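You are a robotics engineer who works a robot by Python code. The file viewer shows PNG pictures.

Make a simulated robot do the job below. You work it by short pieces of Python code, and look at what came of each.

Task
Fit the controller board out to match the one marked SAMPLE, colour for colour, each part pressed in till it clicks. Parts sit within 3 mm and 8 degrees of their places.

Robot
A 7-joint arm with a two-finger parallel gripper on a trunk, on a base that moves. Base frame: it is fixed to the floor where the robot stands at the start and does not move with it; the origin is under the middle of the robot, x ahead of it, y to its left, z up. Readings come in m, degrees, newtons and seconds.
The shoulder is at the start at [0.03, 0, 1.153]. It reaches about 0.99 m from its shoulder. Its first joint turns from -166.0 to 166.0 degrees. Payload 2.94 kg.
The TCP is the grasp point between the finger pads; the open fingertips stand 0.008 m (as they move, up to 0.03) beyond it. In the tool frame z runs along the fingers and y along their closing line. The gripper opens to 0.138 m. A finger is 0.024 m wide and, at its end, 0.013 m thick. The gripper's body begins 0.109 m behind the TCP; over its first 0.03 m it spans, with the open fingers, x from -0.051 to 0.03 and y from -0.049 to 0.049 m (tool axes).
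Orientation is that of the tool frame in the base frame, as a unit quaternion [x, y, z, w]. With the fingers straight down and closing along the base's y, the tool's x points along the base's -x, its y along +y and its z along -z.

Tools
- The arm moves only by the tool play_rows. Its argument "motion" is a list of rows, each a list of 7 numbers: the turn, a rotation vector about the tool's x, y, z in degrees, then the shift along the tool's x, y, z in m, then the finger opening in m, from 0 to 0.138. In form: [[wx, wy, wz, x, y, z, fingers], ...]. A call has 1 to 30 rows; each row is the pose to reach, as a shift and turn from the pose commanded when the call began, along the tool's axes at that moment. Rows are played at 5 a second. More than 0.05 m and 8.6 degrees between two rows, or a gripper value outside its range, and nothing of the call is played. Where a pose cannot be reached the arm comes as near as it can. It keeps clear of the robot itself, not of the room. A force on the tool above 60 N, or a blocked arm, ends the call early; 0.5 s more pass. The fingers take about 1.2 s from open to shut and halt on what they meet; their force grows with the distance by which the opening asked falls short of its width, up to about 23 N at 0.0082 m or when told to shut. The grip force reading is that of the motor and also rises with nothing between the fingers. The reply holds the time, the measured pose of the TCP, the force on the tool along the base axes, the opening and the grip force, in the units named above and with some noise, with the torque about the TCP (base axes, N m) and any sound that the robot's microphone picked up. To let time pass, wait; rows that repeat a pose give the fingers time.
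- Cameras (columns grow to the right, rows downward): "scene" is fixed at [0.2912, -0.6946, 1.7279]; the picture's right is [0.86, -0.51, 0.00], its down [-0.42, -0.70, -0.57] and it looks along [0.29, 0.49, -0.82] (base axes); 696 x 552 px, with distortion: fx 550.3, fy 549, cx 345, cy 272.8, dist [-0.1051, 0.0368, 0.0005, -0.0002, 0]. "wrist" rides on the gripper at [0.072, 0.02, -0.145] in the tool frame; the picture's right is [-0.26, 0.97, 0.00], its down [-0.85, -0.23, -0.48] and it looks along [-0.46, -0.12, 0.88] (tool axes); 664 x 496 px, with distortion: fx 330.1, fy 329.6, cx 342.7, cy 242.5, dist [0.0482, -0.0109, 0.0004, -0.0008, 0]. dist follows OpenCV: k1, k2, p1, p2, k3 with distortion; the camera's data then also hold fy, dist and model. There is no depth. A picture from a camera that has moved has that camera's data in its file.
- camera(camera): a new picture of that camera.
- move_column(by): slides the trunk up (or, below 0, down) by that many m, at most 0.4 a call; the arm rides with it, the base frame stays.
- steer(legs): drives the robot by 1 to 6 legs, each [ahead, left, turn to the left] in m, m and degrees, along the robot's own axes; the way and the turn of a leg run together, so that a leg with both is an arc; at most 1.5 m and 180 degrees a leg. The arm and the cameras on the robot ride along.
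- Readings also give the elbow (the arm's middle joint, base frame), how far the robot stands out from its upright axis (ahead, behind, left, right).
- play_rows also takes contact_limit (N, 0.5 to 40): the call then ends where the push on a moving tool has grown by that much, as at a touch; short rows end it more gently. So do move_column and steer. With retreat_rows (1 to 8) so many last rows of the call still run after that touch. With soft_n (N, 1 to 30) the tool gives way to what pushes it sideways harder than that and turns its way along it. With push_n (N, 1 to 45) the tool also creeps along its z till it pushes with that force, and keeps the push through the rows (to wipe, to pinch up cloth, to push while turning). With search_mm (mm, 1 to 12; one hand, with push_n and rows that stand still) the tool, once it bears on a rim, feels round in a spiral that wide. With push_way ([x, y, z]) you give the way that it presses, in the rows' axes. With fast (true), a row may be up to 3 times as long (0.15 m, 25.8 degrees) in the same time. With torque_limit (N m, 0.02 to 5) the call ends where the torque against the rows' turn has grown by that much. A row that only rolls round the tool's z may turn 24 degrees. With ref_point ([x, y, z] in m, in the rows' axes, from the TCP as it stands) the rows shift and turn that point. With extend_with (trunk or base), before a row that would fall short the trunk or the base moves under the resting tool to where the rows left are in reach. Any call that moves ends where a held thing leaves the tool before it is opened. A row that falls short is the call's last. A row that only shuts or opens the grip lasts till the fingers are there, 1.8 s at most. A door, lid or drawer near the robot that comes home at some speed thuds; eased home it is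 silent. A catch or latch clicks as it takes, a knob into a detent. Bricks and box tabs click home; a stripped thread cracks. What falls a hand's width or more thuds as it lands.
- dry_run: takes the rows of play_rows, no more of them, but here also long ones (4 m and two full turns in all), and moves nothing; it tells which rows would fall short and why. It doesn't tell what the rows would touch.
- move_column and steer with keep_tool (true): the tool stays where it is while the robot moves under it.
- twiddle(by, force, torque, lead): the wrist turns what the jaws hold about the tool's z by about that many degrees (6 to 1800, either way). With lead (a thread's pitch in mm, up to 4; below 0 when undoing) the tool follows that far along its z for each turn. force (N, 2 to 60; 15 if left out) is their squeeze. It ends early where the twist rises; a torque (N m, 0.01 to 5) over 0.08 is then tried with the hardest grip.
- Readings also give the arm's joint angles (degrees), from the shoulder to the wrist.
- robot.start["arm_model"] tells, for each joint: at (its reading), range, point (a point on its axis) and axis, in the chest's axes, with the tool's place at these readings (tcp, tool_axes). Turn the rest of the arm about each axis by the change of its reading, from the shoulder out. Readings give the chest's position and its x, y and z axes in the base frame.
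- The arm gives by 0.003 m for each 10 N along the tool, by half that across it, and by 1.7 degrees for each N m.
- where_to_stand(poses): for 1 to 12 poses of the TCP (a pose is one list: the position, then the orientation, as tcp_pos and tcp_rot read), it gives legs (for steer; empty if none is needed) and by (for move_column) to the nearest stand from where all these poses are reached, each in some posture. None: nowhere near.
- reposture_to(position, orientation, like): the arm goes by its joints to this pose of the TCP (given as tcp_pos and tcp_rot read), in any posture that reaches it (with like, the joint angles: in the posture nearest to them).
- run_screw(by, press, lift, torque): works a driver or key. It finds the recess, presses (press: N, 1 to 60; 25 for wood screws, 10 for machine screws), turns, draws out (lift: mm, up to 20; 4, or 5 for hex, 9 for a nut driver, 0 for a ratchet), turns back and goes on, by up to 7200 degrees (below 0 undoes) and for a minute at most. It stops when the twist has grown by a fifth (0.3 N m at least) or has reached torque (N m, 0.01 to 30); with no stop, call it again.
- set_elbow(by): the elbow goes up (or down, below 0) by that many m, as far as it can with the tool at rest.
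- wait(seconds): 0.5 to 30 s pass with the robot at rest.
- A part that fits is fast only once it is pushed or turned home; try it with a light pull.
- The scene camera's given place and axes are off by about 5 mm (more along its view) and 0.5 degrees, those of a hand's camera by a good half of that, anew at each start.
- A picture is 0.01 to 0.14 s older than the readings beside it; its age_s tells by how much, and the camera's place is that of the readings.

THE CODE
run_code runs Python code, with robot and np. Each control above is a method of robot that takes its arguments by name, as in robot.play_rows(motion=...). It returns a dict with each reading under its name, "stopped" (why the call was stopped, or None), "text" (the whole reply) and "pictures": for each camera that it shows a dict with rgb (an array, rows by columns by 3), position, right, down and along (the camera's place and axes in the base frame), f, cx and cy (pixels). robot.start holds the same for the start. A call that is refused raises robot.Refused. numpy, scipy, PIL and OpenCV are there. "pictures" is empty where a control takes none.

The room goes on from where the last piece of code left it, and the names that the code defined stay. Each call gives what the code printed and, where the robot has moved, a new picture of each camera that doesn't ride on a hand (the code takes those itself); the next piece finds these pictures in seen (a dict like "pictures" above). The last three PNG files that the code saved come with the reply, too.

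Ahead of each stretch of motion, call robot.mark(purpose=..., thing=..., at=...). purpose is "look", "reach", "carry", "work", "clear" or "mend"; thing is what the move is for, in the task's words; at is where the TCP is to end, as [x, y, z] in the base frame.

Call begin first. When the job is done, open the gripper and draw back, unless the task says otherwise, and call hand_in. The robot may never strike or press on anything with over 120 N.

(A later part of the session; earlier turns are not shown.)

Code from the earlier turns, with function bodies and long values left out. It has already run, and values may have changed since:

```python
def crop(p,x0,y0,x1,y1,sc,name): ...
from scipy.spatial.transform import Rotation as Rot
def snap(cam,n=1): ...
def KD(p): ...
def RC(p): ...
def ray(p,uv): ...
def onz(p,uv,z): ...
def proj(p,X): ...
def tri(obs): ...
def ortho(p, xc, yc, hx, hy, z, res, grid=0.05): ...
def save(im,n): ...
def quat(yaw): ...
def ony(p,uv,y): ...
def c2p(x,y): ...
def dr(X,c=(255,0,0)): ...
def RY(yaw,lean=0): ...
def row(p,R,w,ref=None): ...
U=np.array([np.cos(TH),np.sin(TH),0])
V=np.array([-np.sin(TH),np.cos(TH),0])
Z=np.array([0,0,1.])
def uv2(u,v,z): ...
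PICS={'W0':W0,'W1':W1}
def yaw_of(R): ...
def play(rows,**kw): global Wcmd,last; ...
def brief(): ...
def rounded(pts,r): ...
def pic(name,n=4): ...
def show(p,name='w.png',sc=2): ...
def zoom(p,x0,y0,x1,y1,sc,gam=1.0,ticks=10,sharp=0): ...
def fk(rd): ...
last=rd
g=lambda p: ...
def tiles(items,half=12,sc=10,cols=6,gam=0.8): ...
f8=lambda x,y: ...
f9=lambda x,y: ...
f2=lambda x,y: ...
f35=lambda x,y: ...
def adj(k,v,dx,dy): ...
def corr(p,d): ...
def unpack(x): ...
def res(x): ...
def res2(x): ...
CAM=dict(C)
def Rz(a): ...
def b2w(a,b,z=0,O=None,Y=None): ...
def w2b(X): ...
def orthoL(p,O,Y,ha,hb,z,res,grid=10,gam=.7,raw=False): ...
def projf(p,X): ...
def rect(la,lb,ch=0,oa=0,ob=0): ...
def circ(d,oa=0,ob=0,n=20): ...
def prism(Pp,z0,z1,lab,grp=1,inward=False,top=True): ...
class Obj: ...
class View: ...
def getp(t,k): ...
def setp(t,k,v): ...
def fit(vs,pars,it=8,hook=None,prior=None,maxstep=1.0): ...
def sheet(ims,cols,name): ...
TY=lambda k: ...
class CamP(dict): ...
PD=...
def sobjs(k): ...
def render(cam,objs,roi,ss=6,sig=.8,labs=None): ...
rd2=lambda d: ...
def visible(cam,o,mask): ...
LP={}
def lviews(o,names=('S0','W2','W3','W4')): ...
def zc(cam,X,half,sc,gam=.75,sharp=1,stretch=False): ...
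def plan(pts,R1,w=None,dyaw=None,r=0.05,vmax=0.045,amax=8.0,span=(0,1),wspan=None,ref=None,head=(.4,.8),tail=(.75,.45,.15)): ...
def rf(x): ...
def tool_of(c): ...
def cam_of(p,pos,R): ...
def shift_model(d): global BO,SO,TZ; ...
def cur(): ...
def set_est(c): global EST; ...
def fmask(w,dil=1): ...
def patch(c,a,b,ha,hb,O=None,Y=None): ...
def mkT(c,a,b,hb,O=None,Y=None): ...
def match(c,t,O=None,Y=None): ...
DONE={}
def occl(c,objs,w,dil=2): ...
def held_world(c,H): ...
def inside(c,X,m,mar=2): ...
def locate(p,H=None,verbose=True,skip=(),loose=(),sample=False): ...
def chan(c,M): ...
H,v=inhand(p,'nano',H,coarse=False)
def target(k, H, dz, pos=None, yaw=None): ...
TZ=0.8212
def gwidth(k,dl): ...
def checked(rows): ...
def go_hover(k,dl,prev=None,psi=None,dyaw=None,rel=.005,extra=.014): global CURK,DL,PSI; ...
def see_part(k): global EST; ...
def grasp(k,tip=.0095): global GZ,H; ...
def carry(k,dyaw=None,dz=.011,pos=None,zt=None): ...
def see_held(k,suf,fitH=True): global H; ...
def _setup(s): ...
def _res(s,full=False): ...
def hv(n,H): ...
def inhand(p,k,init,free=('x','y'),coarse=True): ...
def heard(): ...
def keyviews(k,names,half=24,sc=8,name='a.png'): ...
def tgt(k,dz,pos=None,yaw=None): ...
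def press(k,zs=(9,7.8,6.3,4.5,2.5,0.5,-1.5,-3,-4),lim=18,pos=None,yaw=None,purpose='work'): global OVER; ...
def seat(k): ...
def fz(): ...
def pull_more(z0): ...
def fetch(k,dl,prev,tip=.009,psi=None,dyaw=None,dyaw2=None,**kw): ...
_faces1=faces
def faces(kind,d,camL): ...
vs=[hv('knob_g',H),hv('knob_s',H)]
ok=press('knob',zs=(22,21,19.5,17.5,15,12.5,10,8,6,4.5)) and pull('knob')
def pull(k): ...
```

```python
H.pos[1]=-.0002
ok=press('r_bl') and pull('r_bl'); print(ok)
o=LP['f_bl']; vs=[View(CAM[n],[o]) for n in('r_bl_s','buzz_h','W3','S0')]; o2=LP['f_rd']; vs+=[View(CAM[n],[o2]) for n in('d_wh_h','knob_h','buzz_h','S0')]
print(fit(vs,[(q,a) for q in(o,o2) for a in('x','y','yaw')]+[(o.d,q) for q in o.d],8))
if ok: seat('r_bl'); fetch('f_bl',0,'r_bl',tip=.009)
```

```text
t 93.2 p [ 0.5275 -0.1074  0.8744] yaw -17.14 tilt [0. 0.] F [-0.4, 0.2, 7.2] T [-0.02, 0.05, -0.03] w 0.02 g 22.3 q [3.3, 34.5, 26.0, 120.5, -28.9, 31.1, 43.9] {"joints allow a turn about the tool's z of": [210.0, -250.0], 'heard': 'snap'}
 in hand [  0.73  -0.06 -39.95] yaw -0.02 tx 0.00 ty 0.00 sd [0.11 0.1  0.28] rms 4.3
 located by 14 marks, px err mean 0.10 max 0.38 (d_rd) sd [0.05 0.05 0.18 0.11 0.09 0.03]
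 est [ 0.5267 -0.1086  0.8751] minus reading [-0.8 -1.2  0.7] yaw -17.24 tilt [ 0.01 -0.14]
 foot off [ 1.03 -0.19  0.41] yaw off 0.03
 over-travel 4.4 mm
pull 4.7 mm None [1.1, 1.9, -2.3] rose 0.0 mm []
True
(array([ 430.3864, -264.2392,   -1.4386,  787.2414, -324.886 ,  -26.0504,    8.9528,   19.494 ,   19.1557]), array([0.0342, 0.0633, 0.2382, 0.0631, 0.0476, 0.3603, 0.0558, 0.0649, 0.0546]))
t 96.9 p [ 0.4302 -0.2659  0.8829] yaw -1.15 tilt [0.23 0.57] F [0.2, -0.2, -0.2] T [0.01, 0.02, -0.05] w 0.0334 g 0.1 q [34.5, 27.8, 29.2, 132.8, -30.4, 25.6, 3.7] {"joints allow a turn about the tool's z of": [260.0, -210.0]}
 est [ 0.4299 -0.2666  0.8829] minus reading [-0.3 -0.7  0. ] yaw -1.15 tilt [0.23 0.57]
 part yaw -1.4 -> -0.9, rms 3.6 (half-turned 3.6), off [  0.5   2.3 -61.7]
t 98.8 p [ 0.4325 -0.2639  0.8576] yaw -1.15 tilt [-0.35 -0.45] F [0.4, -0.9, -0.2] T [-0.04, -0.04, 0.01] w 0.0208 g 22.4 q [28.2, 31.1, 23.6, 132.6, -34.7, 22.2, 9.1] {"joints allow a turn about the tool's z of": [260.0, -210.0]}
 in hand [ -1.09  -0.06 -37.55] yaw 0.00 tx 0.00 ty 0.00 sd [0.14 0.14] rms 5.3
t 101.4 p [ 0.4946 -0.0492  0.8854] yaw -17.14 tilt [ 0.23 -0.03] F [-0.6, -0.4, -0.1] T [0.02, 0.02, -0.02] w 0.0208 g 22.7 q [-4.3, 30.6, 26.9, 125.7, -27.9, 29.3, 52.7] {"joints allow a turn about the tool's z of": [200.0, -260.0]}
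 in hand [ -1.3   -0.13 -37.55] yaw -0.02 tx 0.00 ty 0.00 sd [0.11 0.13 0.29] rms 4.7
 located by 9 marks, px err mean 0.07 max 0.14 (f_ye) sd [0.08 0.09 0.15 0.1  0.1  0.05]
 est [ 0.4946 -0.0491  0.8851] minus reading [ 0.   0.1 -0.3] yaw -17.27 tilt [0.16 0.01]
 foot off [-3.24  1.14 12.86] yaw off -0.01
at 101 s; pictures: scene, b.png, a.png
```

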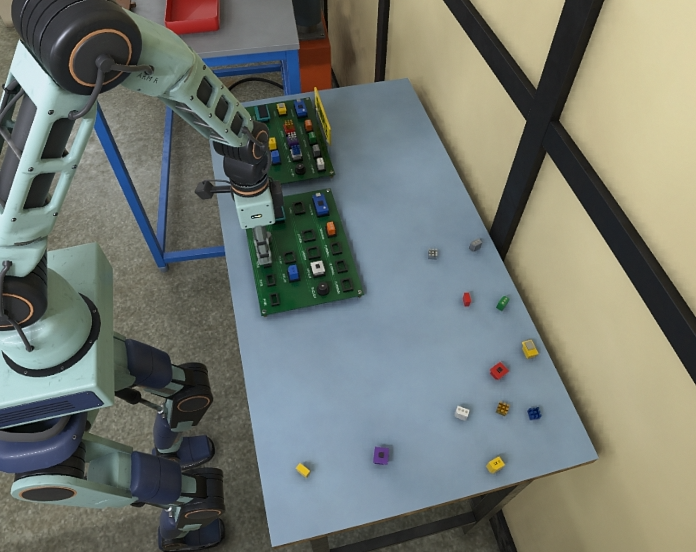

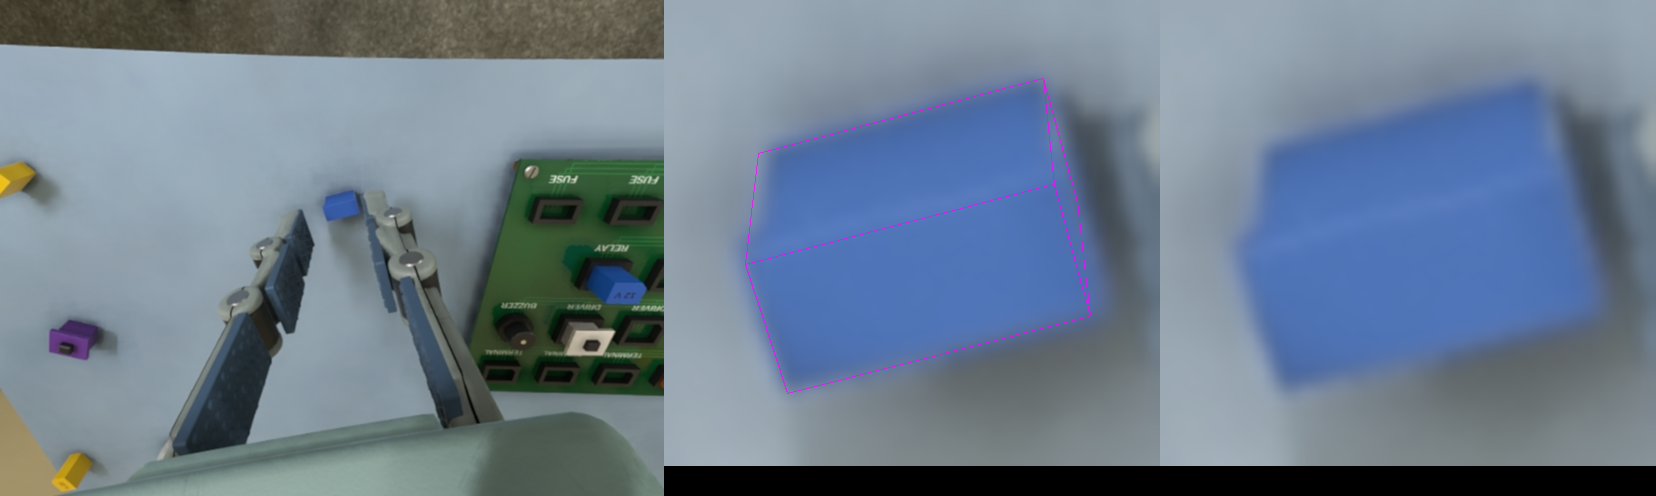

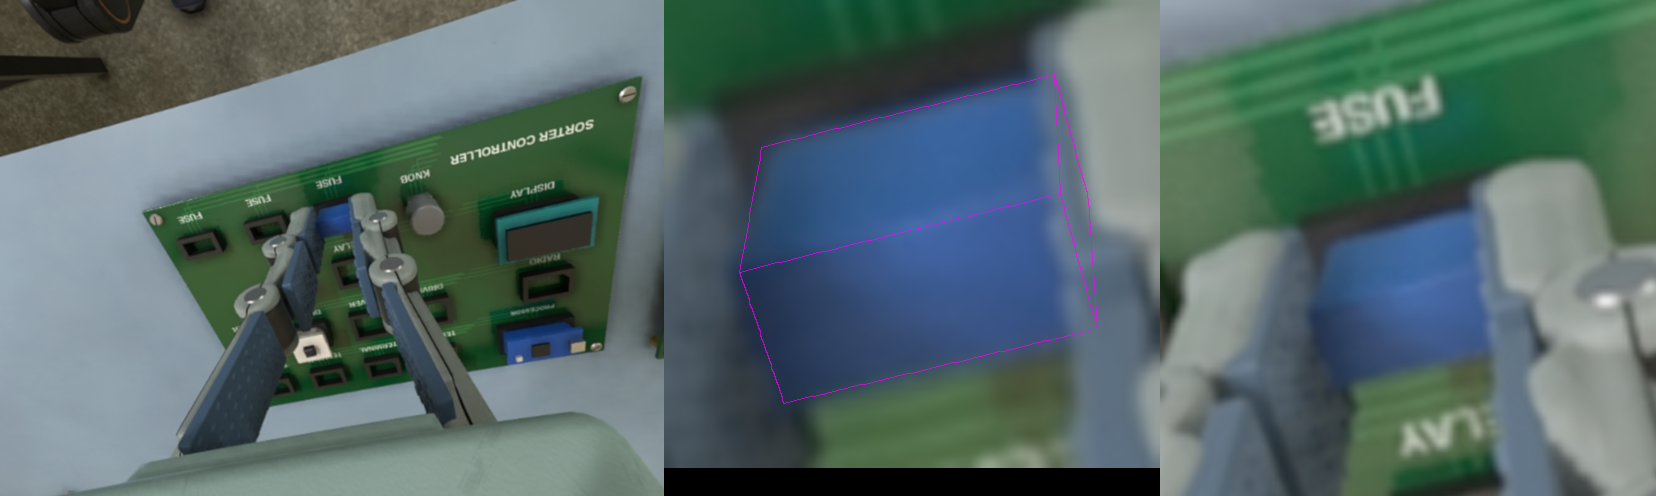

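```python
H.pos[0]=-.0014
ZS=(10,8.6,7.6,6.2,4.5,2.5,0.5,-1.5,-3,-4)
ok=press('f_bl',ZS) and pull('f_bl'); print(ok)
CAM['f_bl_h']=locate(PICS['f_bl_h']); keyviews('d_pu',['f_bl_h'],name='b.png'); keyviews('r_ye',['f_bl_h','W2','S0'],name='c.png')
```

```text
t 103.6 p [ 0.4977 -0.0507  0.8721] yaw -17.14 tilt [ 0.21 -0.15] F [-2.8, 1.4, 12.1] T [-0.02, 0.13, 0.02] w 0.0208 g 23.0 q [-5.5, 32.7, 25.1, 124.9, -29.3, 28.0, 53.3] {"joints allow a turn about the tool's z of": [200.0, -260.0], 'heard': 'snap'}
 in hand [ -0.01  -0.2  -37.55] yaw -0.04 tx 0.00 ty 0.00 sd [0.15 0.14 0.29] rms 4.5
 located by 9 marks, px err mean 0.06 max 0.13 (f_ye) sd [0.07 0.07 0.13 0.09 0.1  0.04]
 est [ 0.4978 -0.0514  0.8722] minus reading [ 0.1 -0.7  0.1] yaw -17.17 tilt [ 0.12 -0.13]
 foot off [ 1.74 -0.27 -0.1 ] yaw off 0.07
 over-travel 3.9 mm
pull 4.9 mm None [-1.3, 1.7, -3.1] rose 0.0 mm []
True
 located by 9 marks, px err mean 0.12 max 0.29 (f_ye) sd [0.22 0.26 0.5  0.13 0.1  0.07]
d_pu f_bl_h [(4.53, -39.0), (4.6, 141.3)]
r_ye f_bl_h [(2.96, 85.0), (4.67, 276.6)]
r_ye W2 [(3.92, 86.1), (7.02, 270.3)]
r_ye S0 [(5.75, 86.7), (7.99, 267.3)]
at 104 s; pictures: scene, a.png, b.png, c.png
```

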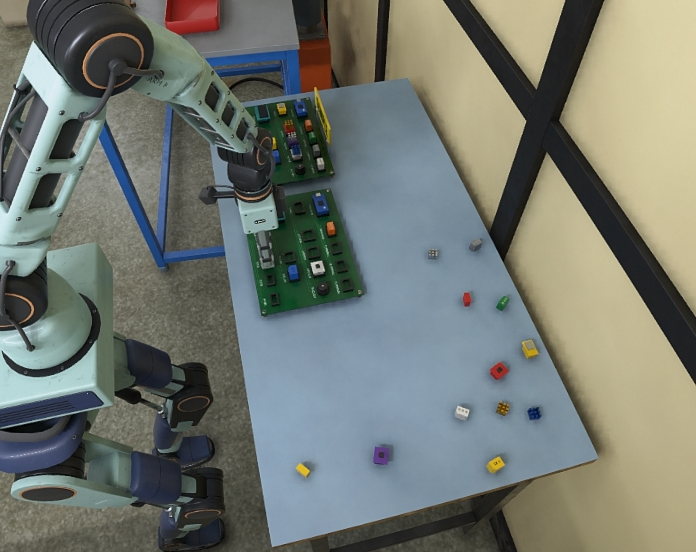

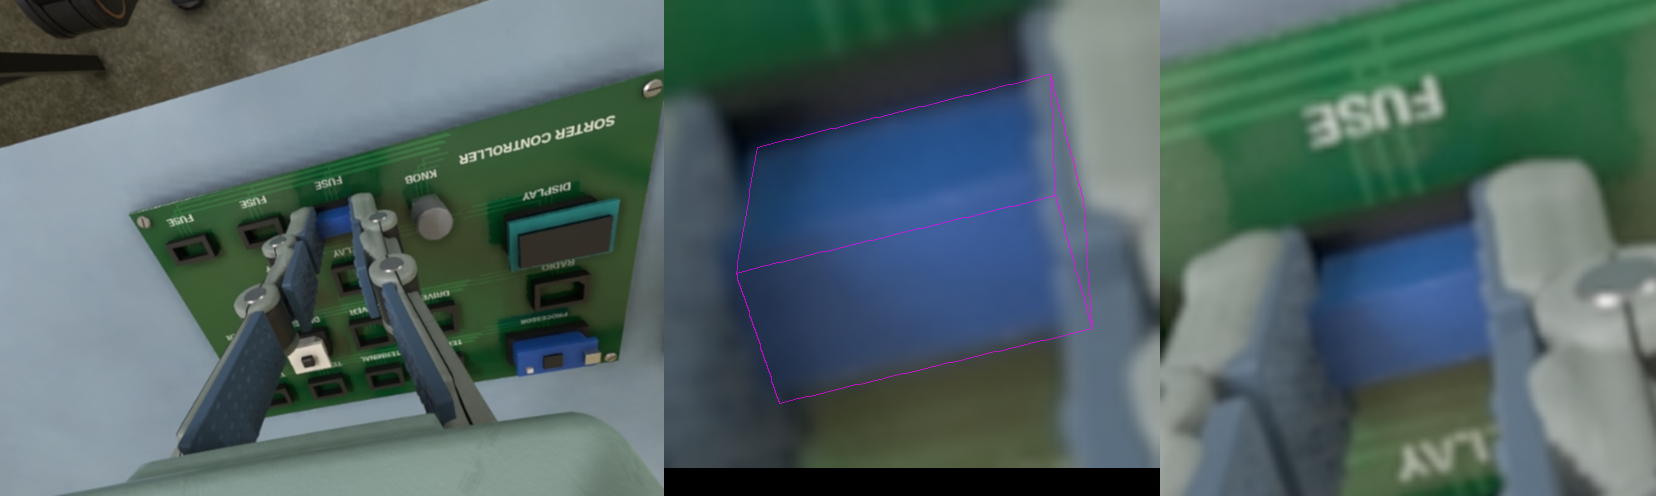

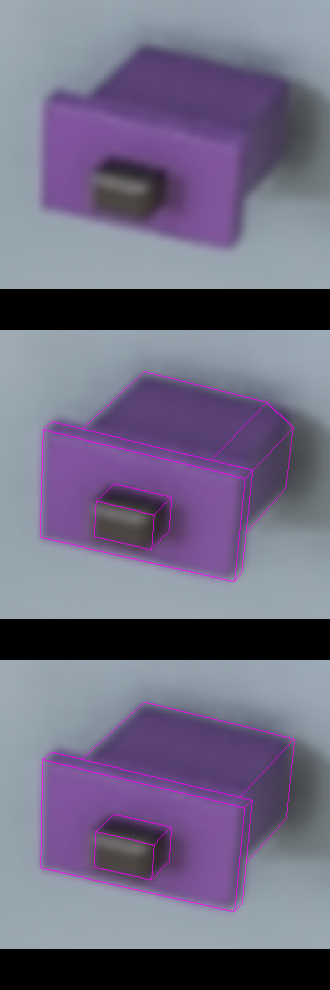

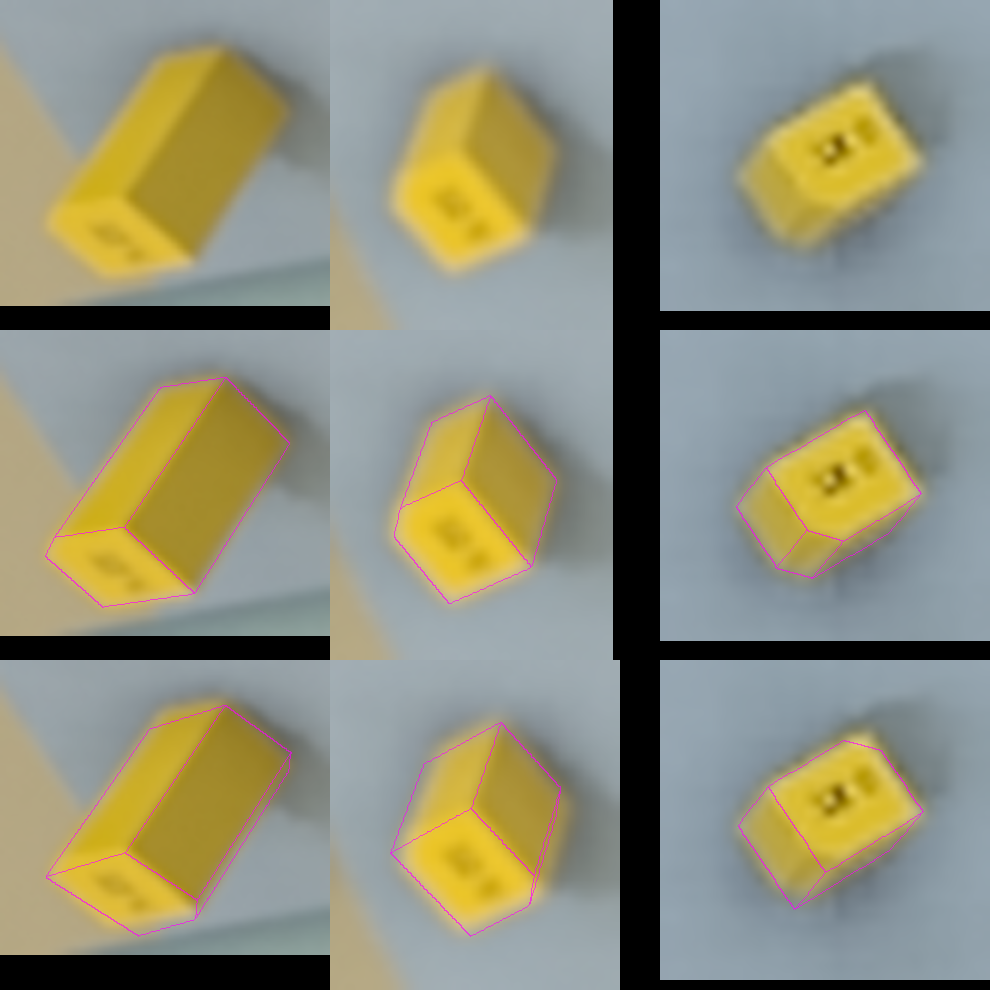

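```python
LP['r_ye'].yaw=86; 
_faces2=faces
def faces(kind,d,camL):
    if kind=='fuse': return prism(rect(d['la'],d['lb']),0,d['h']-d['pt'],'b')+prism(rect(d['pa'],d['pb']),d['h']-d['pt'],d['h'],'p')
    return _faces2(kind,d,camL)
PD['fuse'].update(pa=9.6,pb=20.8,pt=3,lb=18.8,la=8.6,h=18.8)
o=LP['f_bl']; vs=[View(CAM[n],[o]) for n in('r_bl_s','f_bl_h','W3','S0')]; o2=LP['f_rd']; vs+=[View(CAM[n],[o2]) for n in('d_wh_h','knob_h','buzz_h','S0')]
fit(vs,[(q,a) for q in(o,o2) for a in('x','y','yaw')]+[(o.d,q) for q in o.d if q!='pb'],8); print(rd2(o.d))
seat('f_bl'); fetch('f_ye',0,'f_bl',tip=.009)
keyviews('d_pu',['f_bl_h','f_ye_h'],name='c.png')
```

```text
{'la': 8.5, 'lb': 18.5, 'h': 18.9, 'pa': 9.6, 'pb': 20.8, 'pt': 2.4}
t 108.5 p [ 0.3621 -0.4485  0.8824] yaw 24.01 tilt [-0.1   0.45] F [1.2, 0.5, 0.3] T [0.04, -0.02, -0.04] w 0.033 g 0.1 q [64.4, 35.6, 33.4, 120.2, -34.3, 34.3, -47.8] {"joints allow a turn about the tool's z of": [300.0, -150.0]}
 est [ 0.3626 -0.4501  0.8824] minus reading [ 0.5 -1.6  0. ] yaw 24.01 tilt [-0.1   0.45]
 part yaw 24.0 -> 21.5, rms 3.9 (half-turned 3.8), off [ -0.3   1.2 -61.2]
t 110.1 p [ 0.3598 -0.4483  0.8605] yaw 21.68 tilt [ 0.13 -0.09] F [0.3, -0.3, -0.6] T [0.0, 0.01, 0.03] w 0.0205 g 22.7 q [61.4, 37.5, 29.6, 121.0, -36.6, 30.2, -43.3] {"joints allow a turn about the tool's z of": [300.0, -150.0]}
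 in hand [  1.17  -0.21 -39.  ] yaw 0.00 tx 0.00 ty 0.00 sd [0.07 0.1 ] rms 6.8
t 113.2 p [ 0.4693 -0.1368  0.8829] yaw -17.25 tilt [0.02 0.11] F [-1.0, 0.1, -0.3] T [-0.02, -0.03, -0.05] w 0.0205 g 23.3 q [9.7, 27.9, 26.9, 131.4, -28.6, 26.3, 40.6] {"joints allow a turn about the tool's z of": [220.0, -250.0]}
 in hand [  0.73  -0.5  -39.  ] yaw 0.16 tx 0.00 ty 0.00 sd [0.06 0.12 0.26] rms 7.7
 located by 12 marks, px err mean 0.12 max 0.29 (f_rd) sd [0.13 0.08 0.34 0.15 0.09 0.05]
 est [ 0.4698 -0.1376  0.8828] minus reading [ 0.5 -0.8 -0.1] yaw -17.35 tilt [-0.05 -0.03]
 foot off [1.25 0.81 9.04] yaw off 0.10
d_pu f_bl_h [(4.53, -39.0), (4.6, 141.3)]
Traceback (most recent call last):
  File "code60", line 11, in <module>
    keyviews('d_pu',['f_bl_h','f_ye_h'],name='c.png')
    ~~~~~~~~^^^^^^^^^^^^^^^^^^^^^^^^^^^^^^^^^^^^^^^^^
  File "code43", line 8, in keyviews
    q=Obj(o.kind,o.d,o.pos,o.yaw+f); v=View(c,[q],m); fit([v],[(q,'x'),(q,'y'),(q,'yaw')],6); out.append((v,round(v.rms(),2),round(q.yaw,1)))
                                       ~~~~^^^^^^^^^
  File "code17", line 61, in __init__
    s.cam=cam; s.objs=objs; s.sig=sig or (.45 if cam['f']>500 else .8); s.excl=excl; s.band=band; s.pad=pad; s.incl=incl; s.setup()
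                                                                                                                          ~~~~~~~^^
  File "code41", line 10, in _setup
    B=(np.maximum(0,1-abs(xx[:,None]-gx)/g)[:,None,:]*np.maximum(0,1-abs(yy[:,None]-gy)/g)[:,:,None]).reshape(len(xx),-1)
ValueError: cannot reshape array of size 0 into shape (0,newaxis)
at 113 s; pictures: scene, b.png, a.png
```

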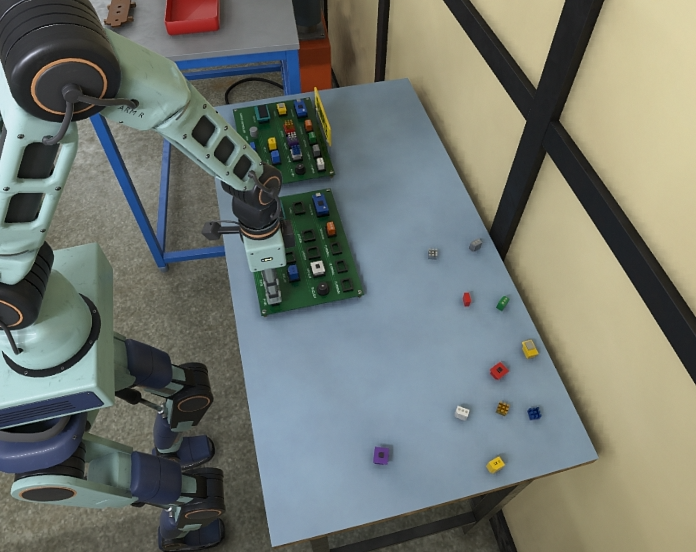

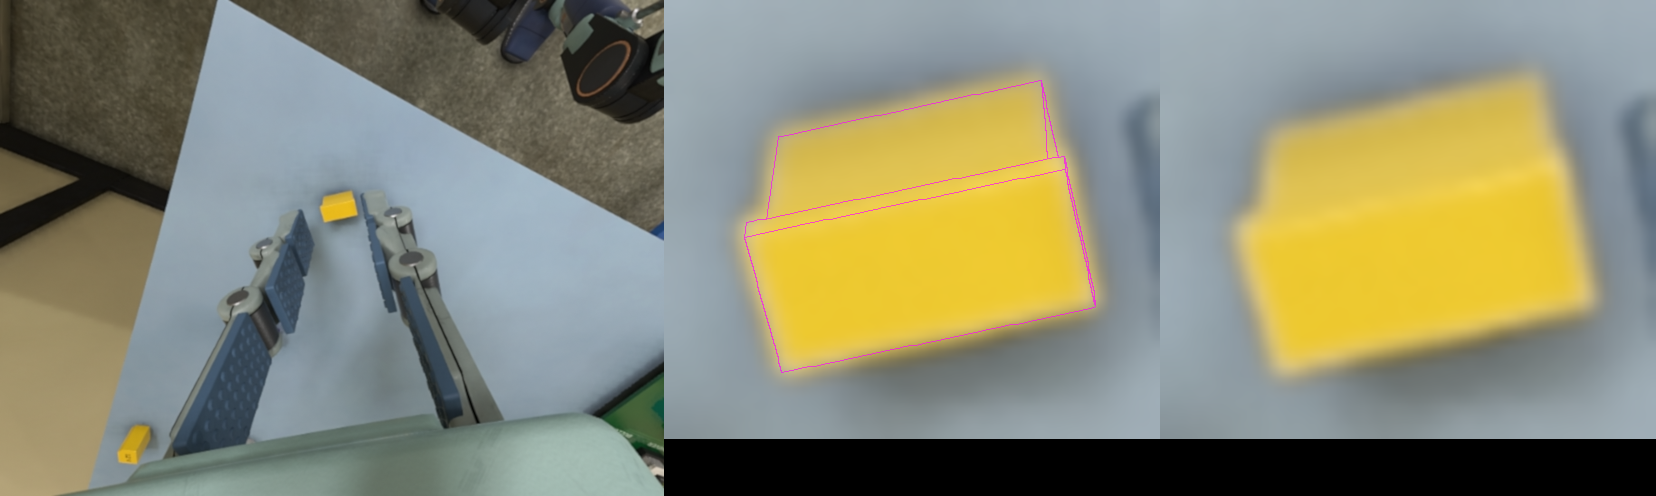

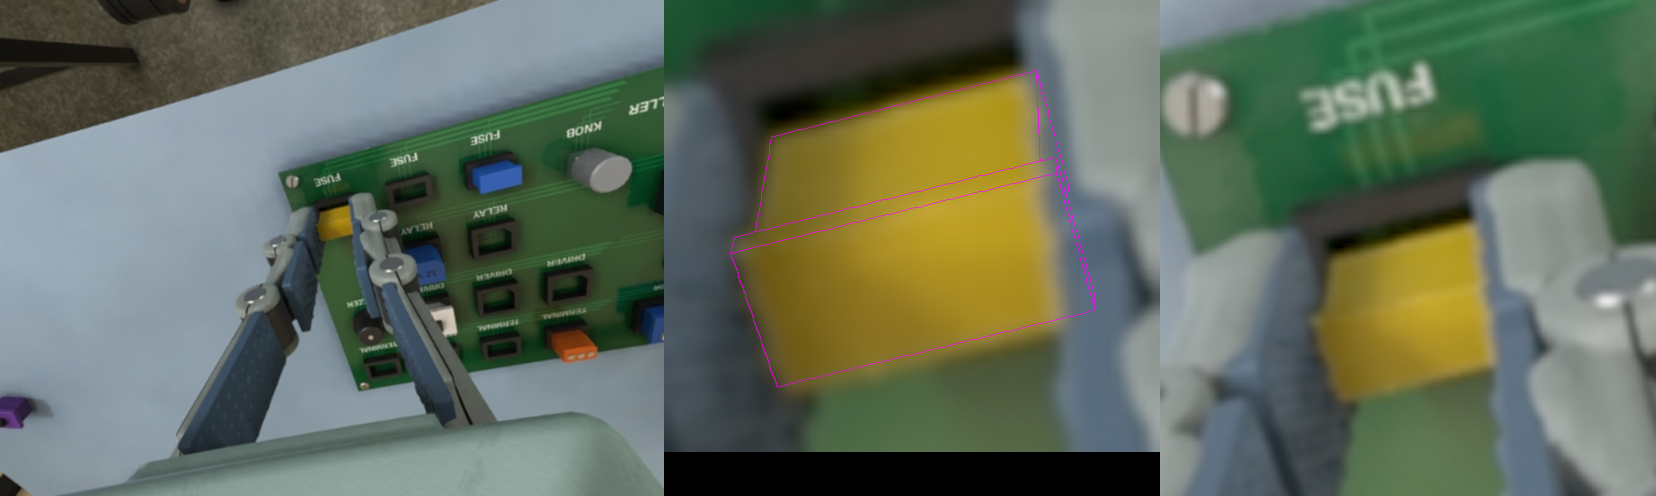

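```python
PD['fuse'].update(pa=10.4,h=19.3); H.yaw=0; H.pos[:2]=[.001,-.00025]
print(fit([hv('f_ye_g',H),hv('f_ye_s',H)],[(H,'x')],5))
def auto_zs(k):
    z=(cur()[0][2]-tgt(k,0)[0][2])*1000
    return tuple(np.linspace(z,7.6,4)[1:])+(6.2,4.5,2.5,0.5,-1.5,-3,-4)
ok=press('f_ye',auto_zs('f_ye')) and pull('f_ye'); print(ok)
sheet([zc(CAM[n],LP['d_pu'].pos+[0,0,.007],28,9,.6) for n in('f_ye_s','f_bl_h')]+[zc(cam_of(PICS[n],PICS[n]['tcp'],Rot.from_quat(PICS[n]['rot'])),LP['d_pu'].pos+[0,0,.007],28,9,.6) for n in('f_bl_g',)],3,'b.png')
```

```text
(array([0.7964]), array([0.0422]))
t 115.5 p [ 0.4684 -0.1374  0.8732] yaw -17.36 tilt [0. 0.] F [-0.7, 1.6, 15.2] T [0.01, -0.01, 0.0] w 0.0205 g 23.2 q [8.4, 29.2, 25.1, 131.6, -30.0, 24.5, 41.7] {"joints allow a turn about the tool's z of": [220.0, -250.0], 'heard': 'snap'}
 in hand [  1.95  -0.5  -39.  ] yaw 0.37 tx 0.00 ty 0.00 sd [0.07 0.11 0.27] rms 9.1
 located by 11 marks, px err mean 0.12 max 0.31 (r_ye) sd [0.13 0.07 0.32 0.14 0.08 0.04]
 est [ 0.4683 -0.1387  0.8734] minus reading [-0.1 -1.3  0.2] yaw -17.33 tilt [ 0.08 -0.1 ]
 foot off [ 1.5  -0.64 -0.35] yaw off 0.32
 over-travel 3.6 mm
pull 5.8 mm None [1.2, 2.2, -4.2] rose 0.0 mm []
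True
at 116 s; pictures: scene, a.png, b.png
```

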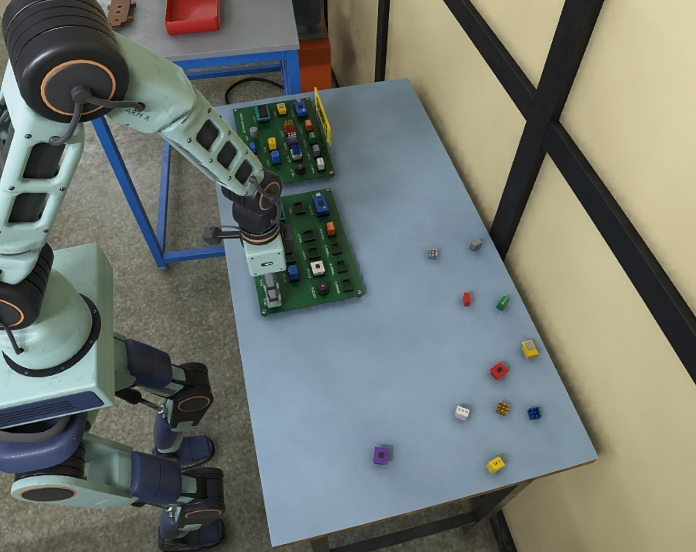

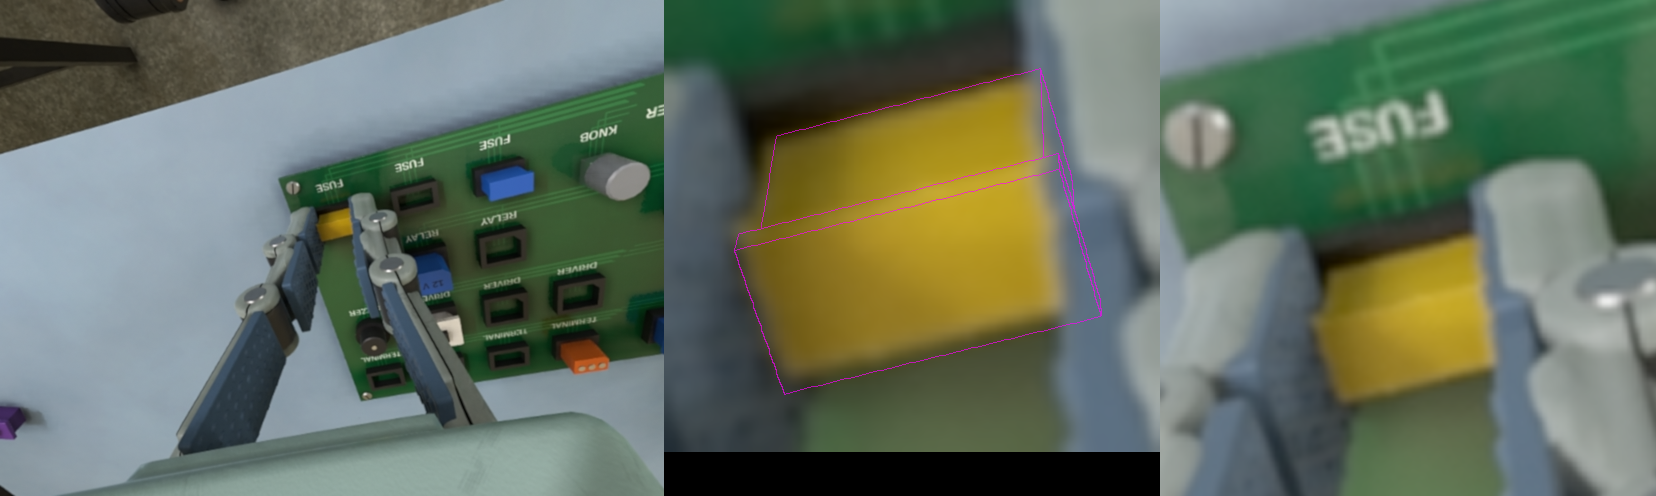

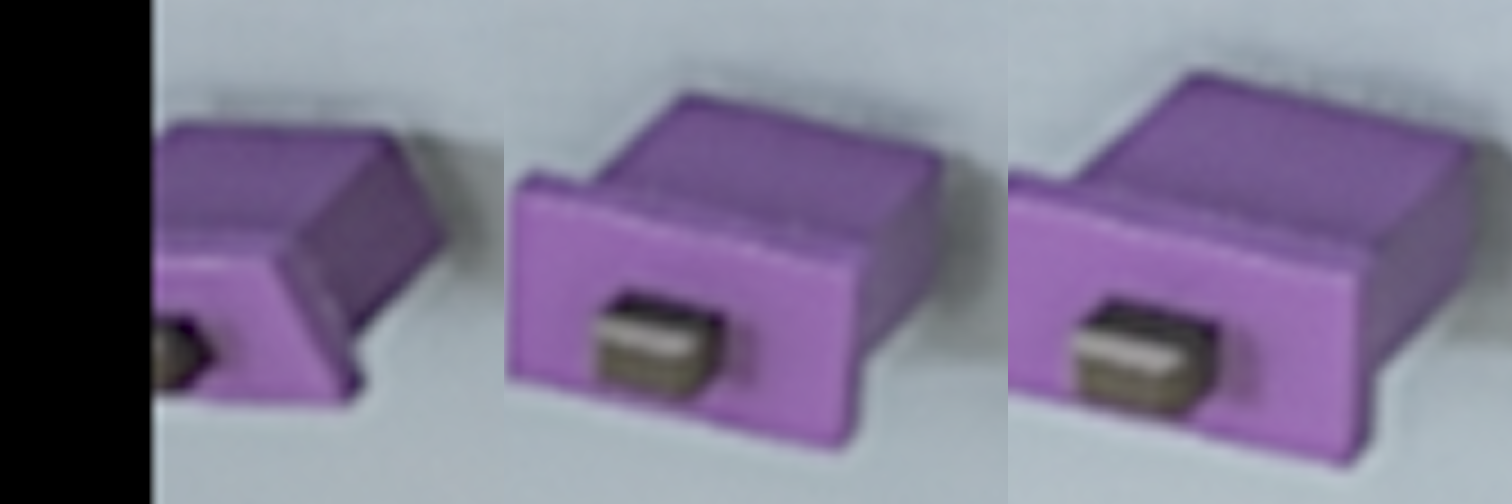

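```python
seat('f_ye'); LP['d_pu'].yaw=141.3
S3=dict(CAM['S0']); q=snap('scene',4); S3['rgbf']=q['rgbf']; S3['rgb']=q['rgb']
save(zoom(S3,300,0,696,480,2.6,.6,20),'a.png')
sheet([zoom(CAM['nano_h'],0,330,260,496,3,.5,20),zoom(CAM['d_wh_h'],404,310,664,476,3,.5,20),zoom(CAM['W1'],220,200,480,366,3,.5,20),zoom(CAM['W0'],100,180,360,346,3,.5,20)],2,'b.png')
sheet([zoom(CAM['r_bl_h'],464,0,664,400,2.5,.7,20),zoom(CAM['f_ye_h'],464,0,664,400,2.5,.7,20),zoom(S3,40,152,240,552,2.5,.7,20)],3,'c.png')
toUV=lambda X:np.round(np.c_[np.reshape(X,(-1,3))@U,np.reshape(X,(-1,3))@V,np.reshape(X,(-1,3))[:,2]],3)
print(toUV(onz(S3,[(597,459),(272,546),(206,108),(408,79)],TZ)))
print({k:toUV(o.pos)[0,:2].tolist() for k,o in LP.items() if k not in DONE})
```

```text
[[ 0.953 -0.426  0.821]
 [ 0.409 -0.422  0.821]
 [ 0.415  0.637  0.821]
 [ 0.96   0.626  0.821]]
{'h_si': [0.822, 0.042], 't_gy': [0.915, 0.039], 'f_rd': [0.848, -0.081], 't_gn': [0.914, -0.106], 'wifi': [0.922, -0.211], 'd_rd': [0.849, -0.238], 't_wh': [0.757, -0.295], 'h_go': [0.83, -0.304], 'h_bl': [0.88, -0.326], 'd_pu': [0.605, -0.331], 'r_ye': [0.78, -0.392]}
at 116 s; pictures: a.png, b.png, c.png
```

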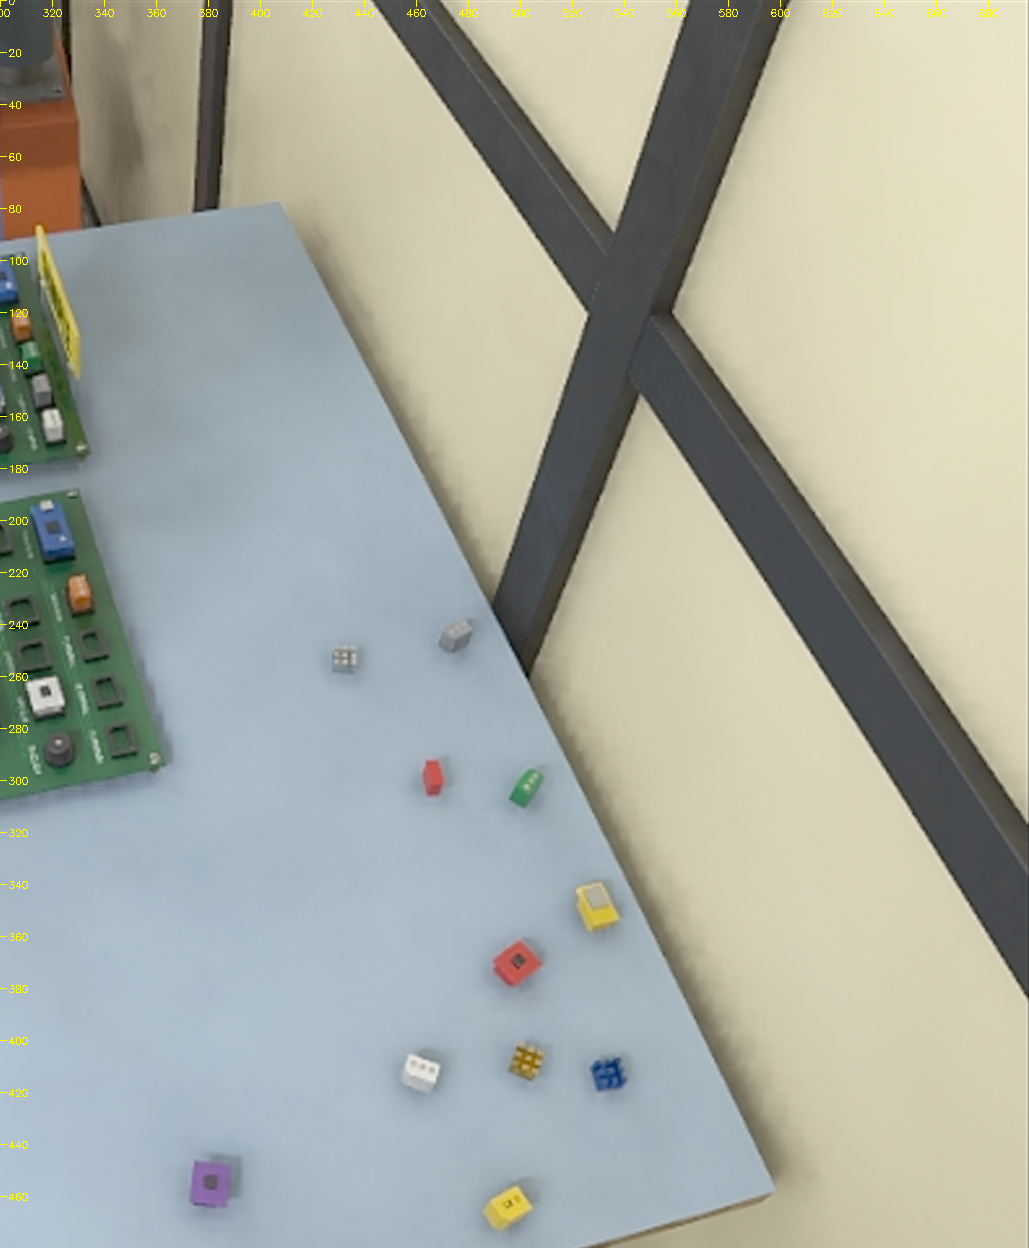

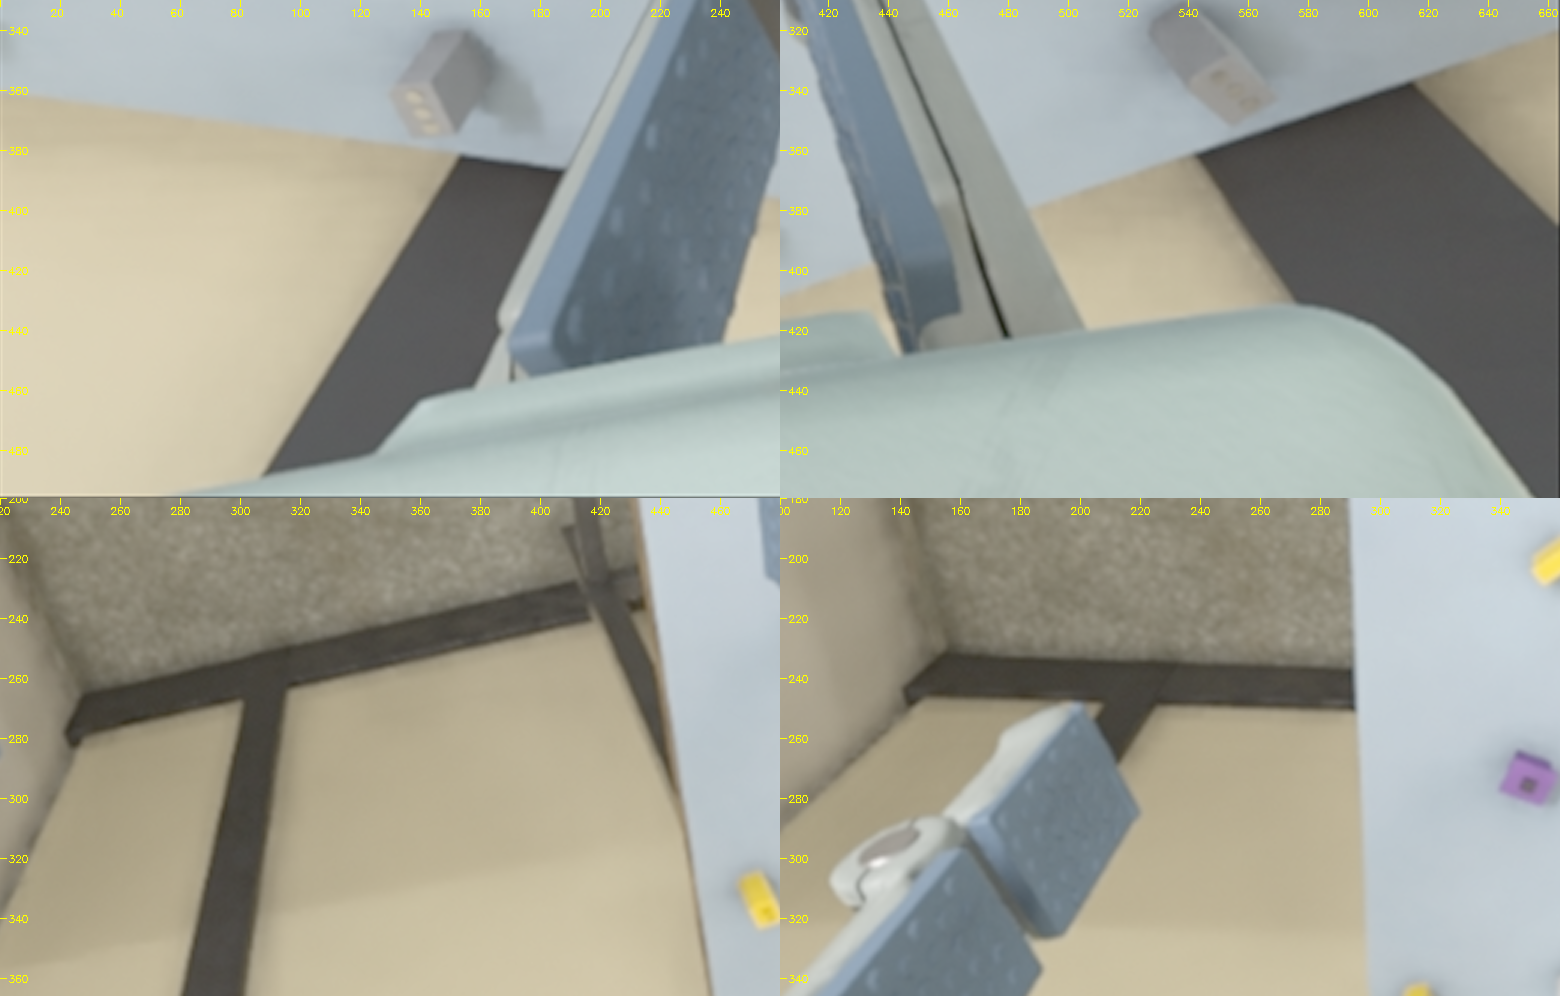

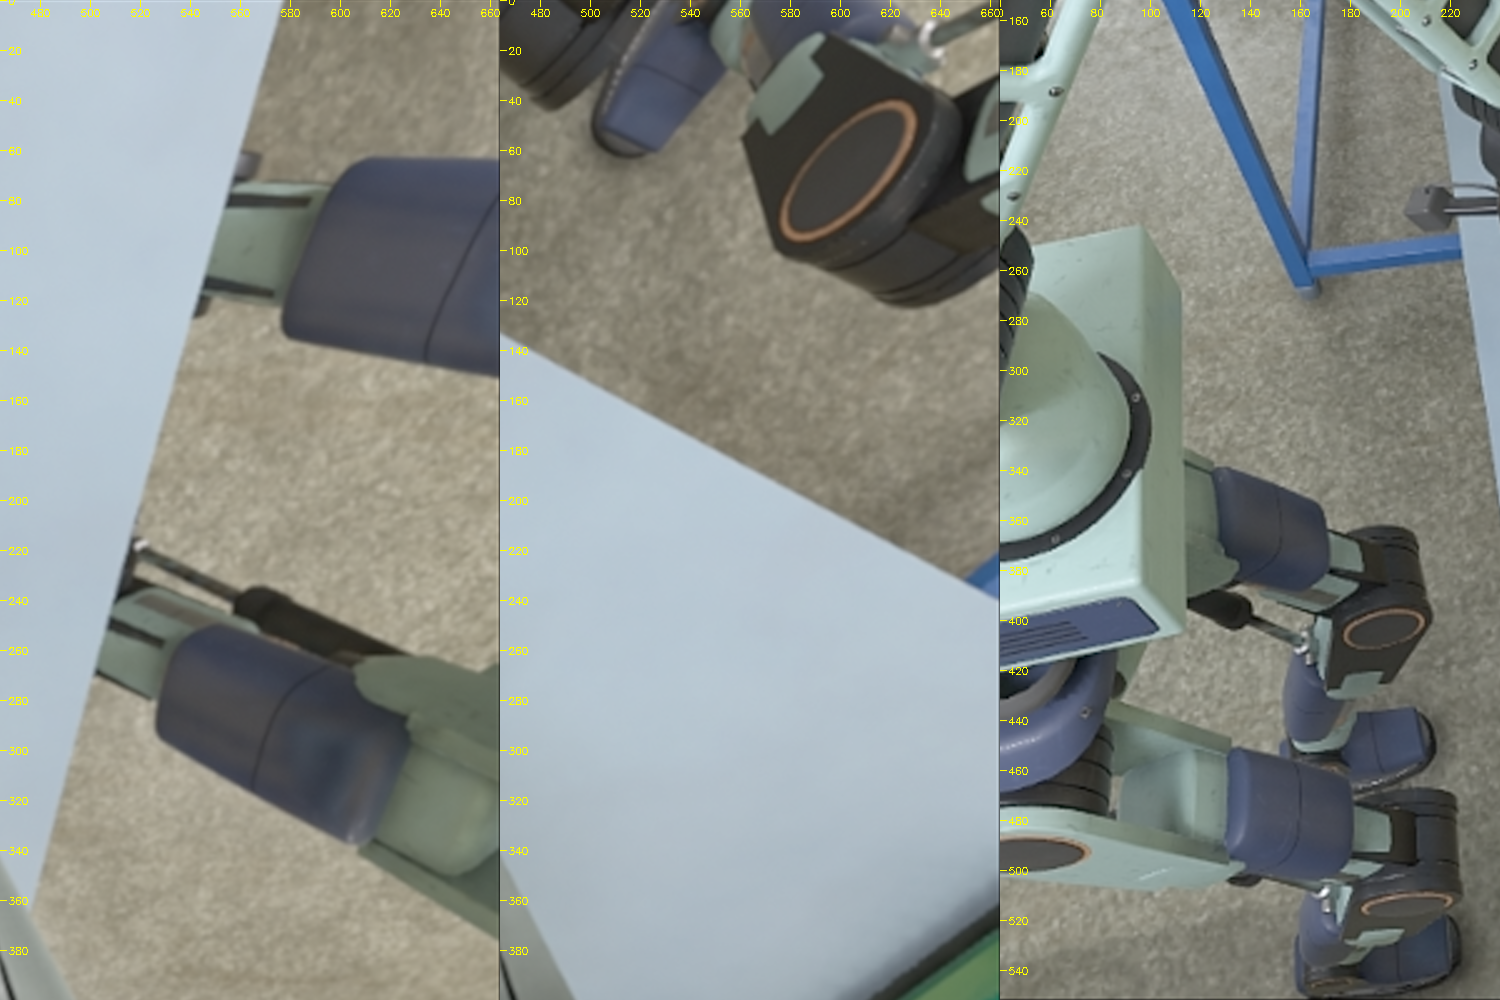

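```python
def vline(obs):
    A=[];b=[]
    for c,uv in obs:
        d=ray(c,uv)[0][:2]; n=np.array([-d[1],d[0]])/np.linalg.norm(d); A.append(n); b.append(n@c['position'][:2])
    x=np.linalg.lstsq(np.array(A),np.array(b),rcond=None)[0]; return toUV(np.r_[x,0]),np.round(np.array(A)@x-b,4)
s=lambda x,y:(300+x/2.6,y/2.6)
print('post right front edge',vline([(S3,s(517,650)),(S3,s(650,315)),(CAM['nano_h'],(153,382)),(CAM['nano_h'],(88,486)),(CAM['d_wh_h'],(542.5,361.5)),(CAM['d_wh_h'],(575,410))]))
print('post left front edge',vline([(S3,s(493,607)),(S3,s(688,0)),(CAM['d_wh_h'],(615,338)),(CAM['d_wh_h'],(663,386))]))
def onu(c,uv,u):
    d=ray(c,uv); t=(u-c['position']@U)/(d@U); return toUV(c['position']+d*t[:,None])
print('rail',onu(S3,[s(650,315),s(628,378),s(1028,995),s(1028,875)],1.0))
print('skirting',toUV(onz(CAM['W1'],[(250,265),(410,228)],0)),toUV(onz(CAM['W0'],[(160,231),(290,236)],0)))
X,e=tri([(S3,(193.5,403)),(CAM['f_ye_h'],(603,68))]); print('left knee disc',toUV(X),e)
X,e=tri([(S3,(170,388)),(CAM['r_bl_h'],(541,253))]); print('thigh',toUV(X),e)
print('trunk top corners',toUV(onz(S3,[(96,242),(96,384)],1.0)), toUV(np.array(last['chest position'])))
```

```text
post right front edge (array([[0.976, 0.032, 0.   ]]), array([-0.0031,  0.0031, -0.0003,  0.0002, -0.0002,  0.0003]))
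post left front edge (array([[0.979, 0.092, 0.   ]]), array([ 0.0005, -0.0005, -0.0002,  0.0002]))
rail [[ 1.     0.057  1.125]
 [ 1.     0.056  1.071]
 [ 1.    -0.412  1.073]
 [ 1.    -0.368  1.121]]
skirting [[ 0.974 -1.127  0.   ]
 [ 0.976 -0.39   0.   ]] [[ 0.966 -1.114  0.   ]
 [ 0.97  -0.562  0.   ]]
left knee disc [[0.246 0.002 0.456]] [array([-0.6 ,  0.49]), array([-0.36,  1.39])]
thigh [[ 0.224 -0.004  0.586]] [array([-0. , -1.5]), array([ 0.46, -2.13])]
trunk top corners [[ 0.211  0.086  1.   ]
 [ 0.213 -0.183  1.   ]] [[ 0.116 -0.082  1.151]]
at 116 s; pictures: none, as the robot has not moved
```

```python
ch=np.array(last['chest position']); ch[2]=0
for z in(0.8,0.7,0.55,0.4,0.3):
    for r in(0.30,0.24,0.18,0.14,0.10):
        t=robot.dry_run(motion=[row(ch+U*.36+Z*z,RY(-17,-15),.02),row(ch+U*r+Z*z,RY(-17,-30),.02)])['text']
        print(z,r,t[:150])
```

```text
0.8 0.3 every row is in reach
0.8 0.24 every row is in reach
0.8 0.18 every row is in reach
0.8 0.14 every row is in reach
0.8 0.1 would fall short: row 2 (row 2: joint 4 at its end (1 is at the shoulder); short by 0.051 m and 3.0 degrees; no clear posture reaches the last pose fr
0.7 0.3 every row is in reach
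0.7 0.24 every row is in reach
0.7 0.18 every row is in reach
0.7 0.14 would fall short: row 2 (row 2: the arm would meet the robot's body; short by 0.04 m and 3.0 degrees; the last pose is in reach with the trunk moved b
0.7 0.1 would fall short: row 2 (row 2: the arm would meet the robot's body; short by 0.078 m and 5.0 degrees; no clear posture reaches the last pose from her
0.55 0.3 every row is in reach
0.55 0.24 every row is in reach
0.55 0.18 would fall short: row 2 (row 2: the arm would meet the robot's body; short by 0.054 m and 5.0 degrees; no clear posture reaches the last pose from her
0.55 0.14 would fall short: row 2 (row 2: the arm would meet the robot's body; short by 0.094 m and 6.0 degrees; no clear posture reaches the last pose from her
0.55 0.1 would fall short: row 2 (row 2: the arm would meet the robot's body; short by 0.133 m and 8.0 degrees; no clear posture reaches the last pose from her
0.4 0.3 would fall short: row 2 (row 2: the arm would meet the robot's body; short by 0.01 m and 2.0 degrees; no clear posture reaches the last pose from here
0.4 0.24 would fall short: row 2 (row 2: the arm would meet the robot's body; short by 0.069 m and 9.0 degrees; no clear posture reaches the last pose from her
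0.4 0.18 would fall short: row 2 (row 2: the arm would meet the robot's body; short by 0.128 m and 11.0 degrees; no clear posture reaches the last pose from he
0.4 0.14 would fall short: row 2 (row 2: the arm would meet the robot's body; short by 0.167 m and 11.0 degrees; no clear posture reaches the last pose from he
0.4 0.1 would fall short: row 2 (row 2: the arm would meet the robot's body; short by 0.207 m and 12.0 degrees; no clear posture reaches the last pose from he
0.3 0.3 would fall short: row 1, 2 (row 1: joint 2 at its end (1 is at the shoulder); short by 0.051 m and 1.0 degrees; no clear posture reaches the last pose
0.3 0.24 would fall short: row 1, 2 (row 1: joint 2 at its end (1 is at the shoulder); short by 0.051 m and 1.0 degrees; no clear posture reaches the last pose
0.3 0.18 would fall short: row 1, 2 (row 1: joint 2 at its end (1 is at the shoulder); short by 0.051 m and 1.0 degrees; no clear posture reaches the last pose
0.3 0.14 would fall short: row 1, 2 (row 1: joint 2 at its end (1 is at the shoulder); short by 0.051 m and 1.0 degrees; no clear posture reaches the last pose
0.3 0.1 would fall short: row 1, 2 (row 1: joint 2 at its end (1 is at the shoulder); short by 0.051 m and 1.0 degrees; no clear posture reaches the last pose
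at 116 s; pictures: scene
```

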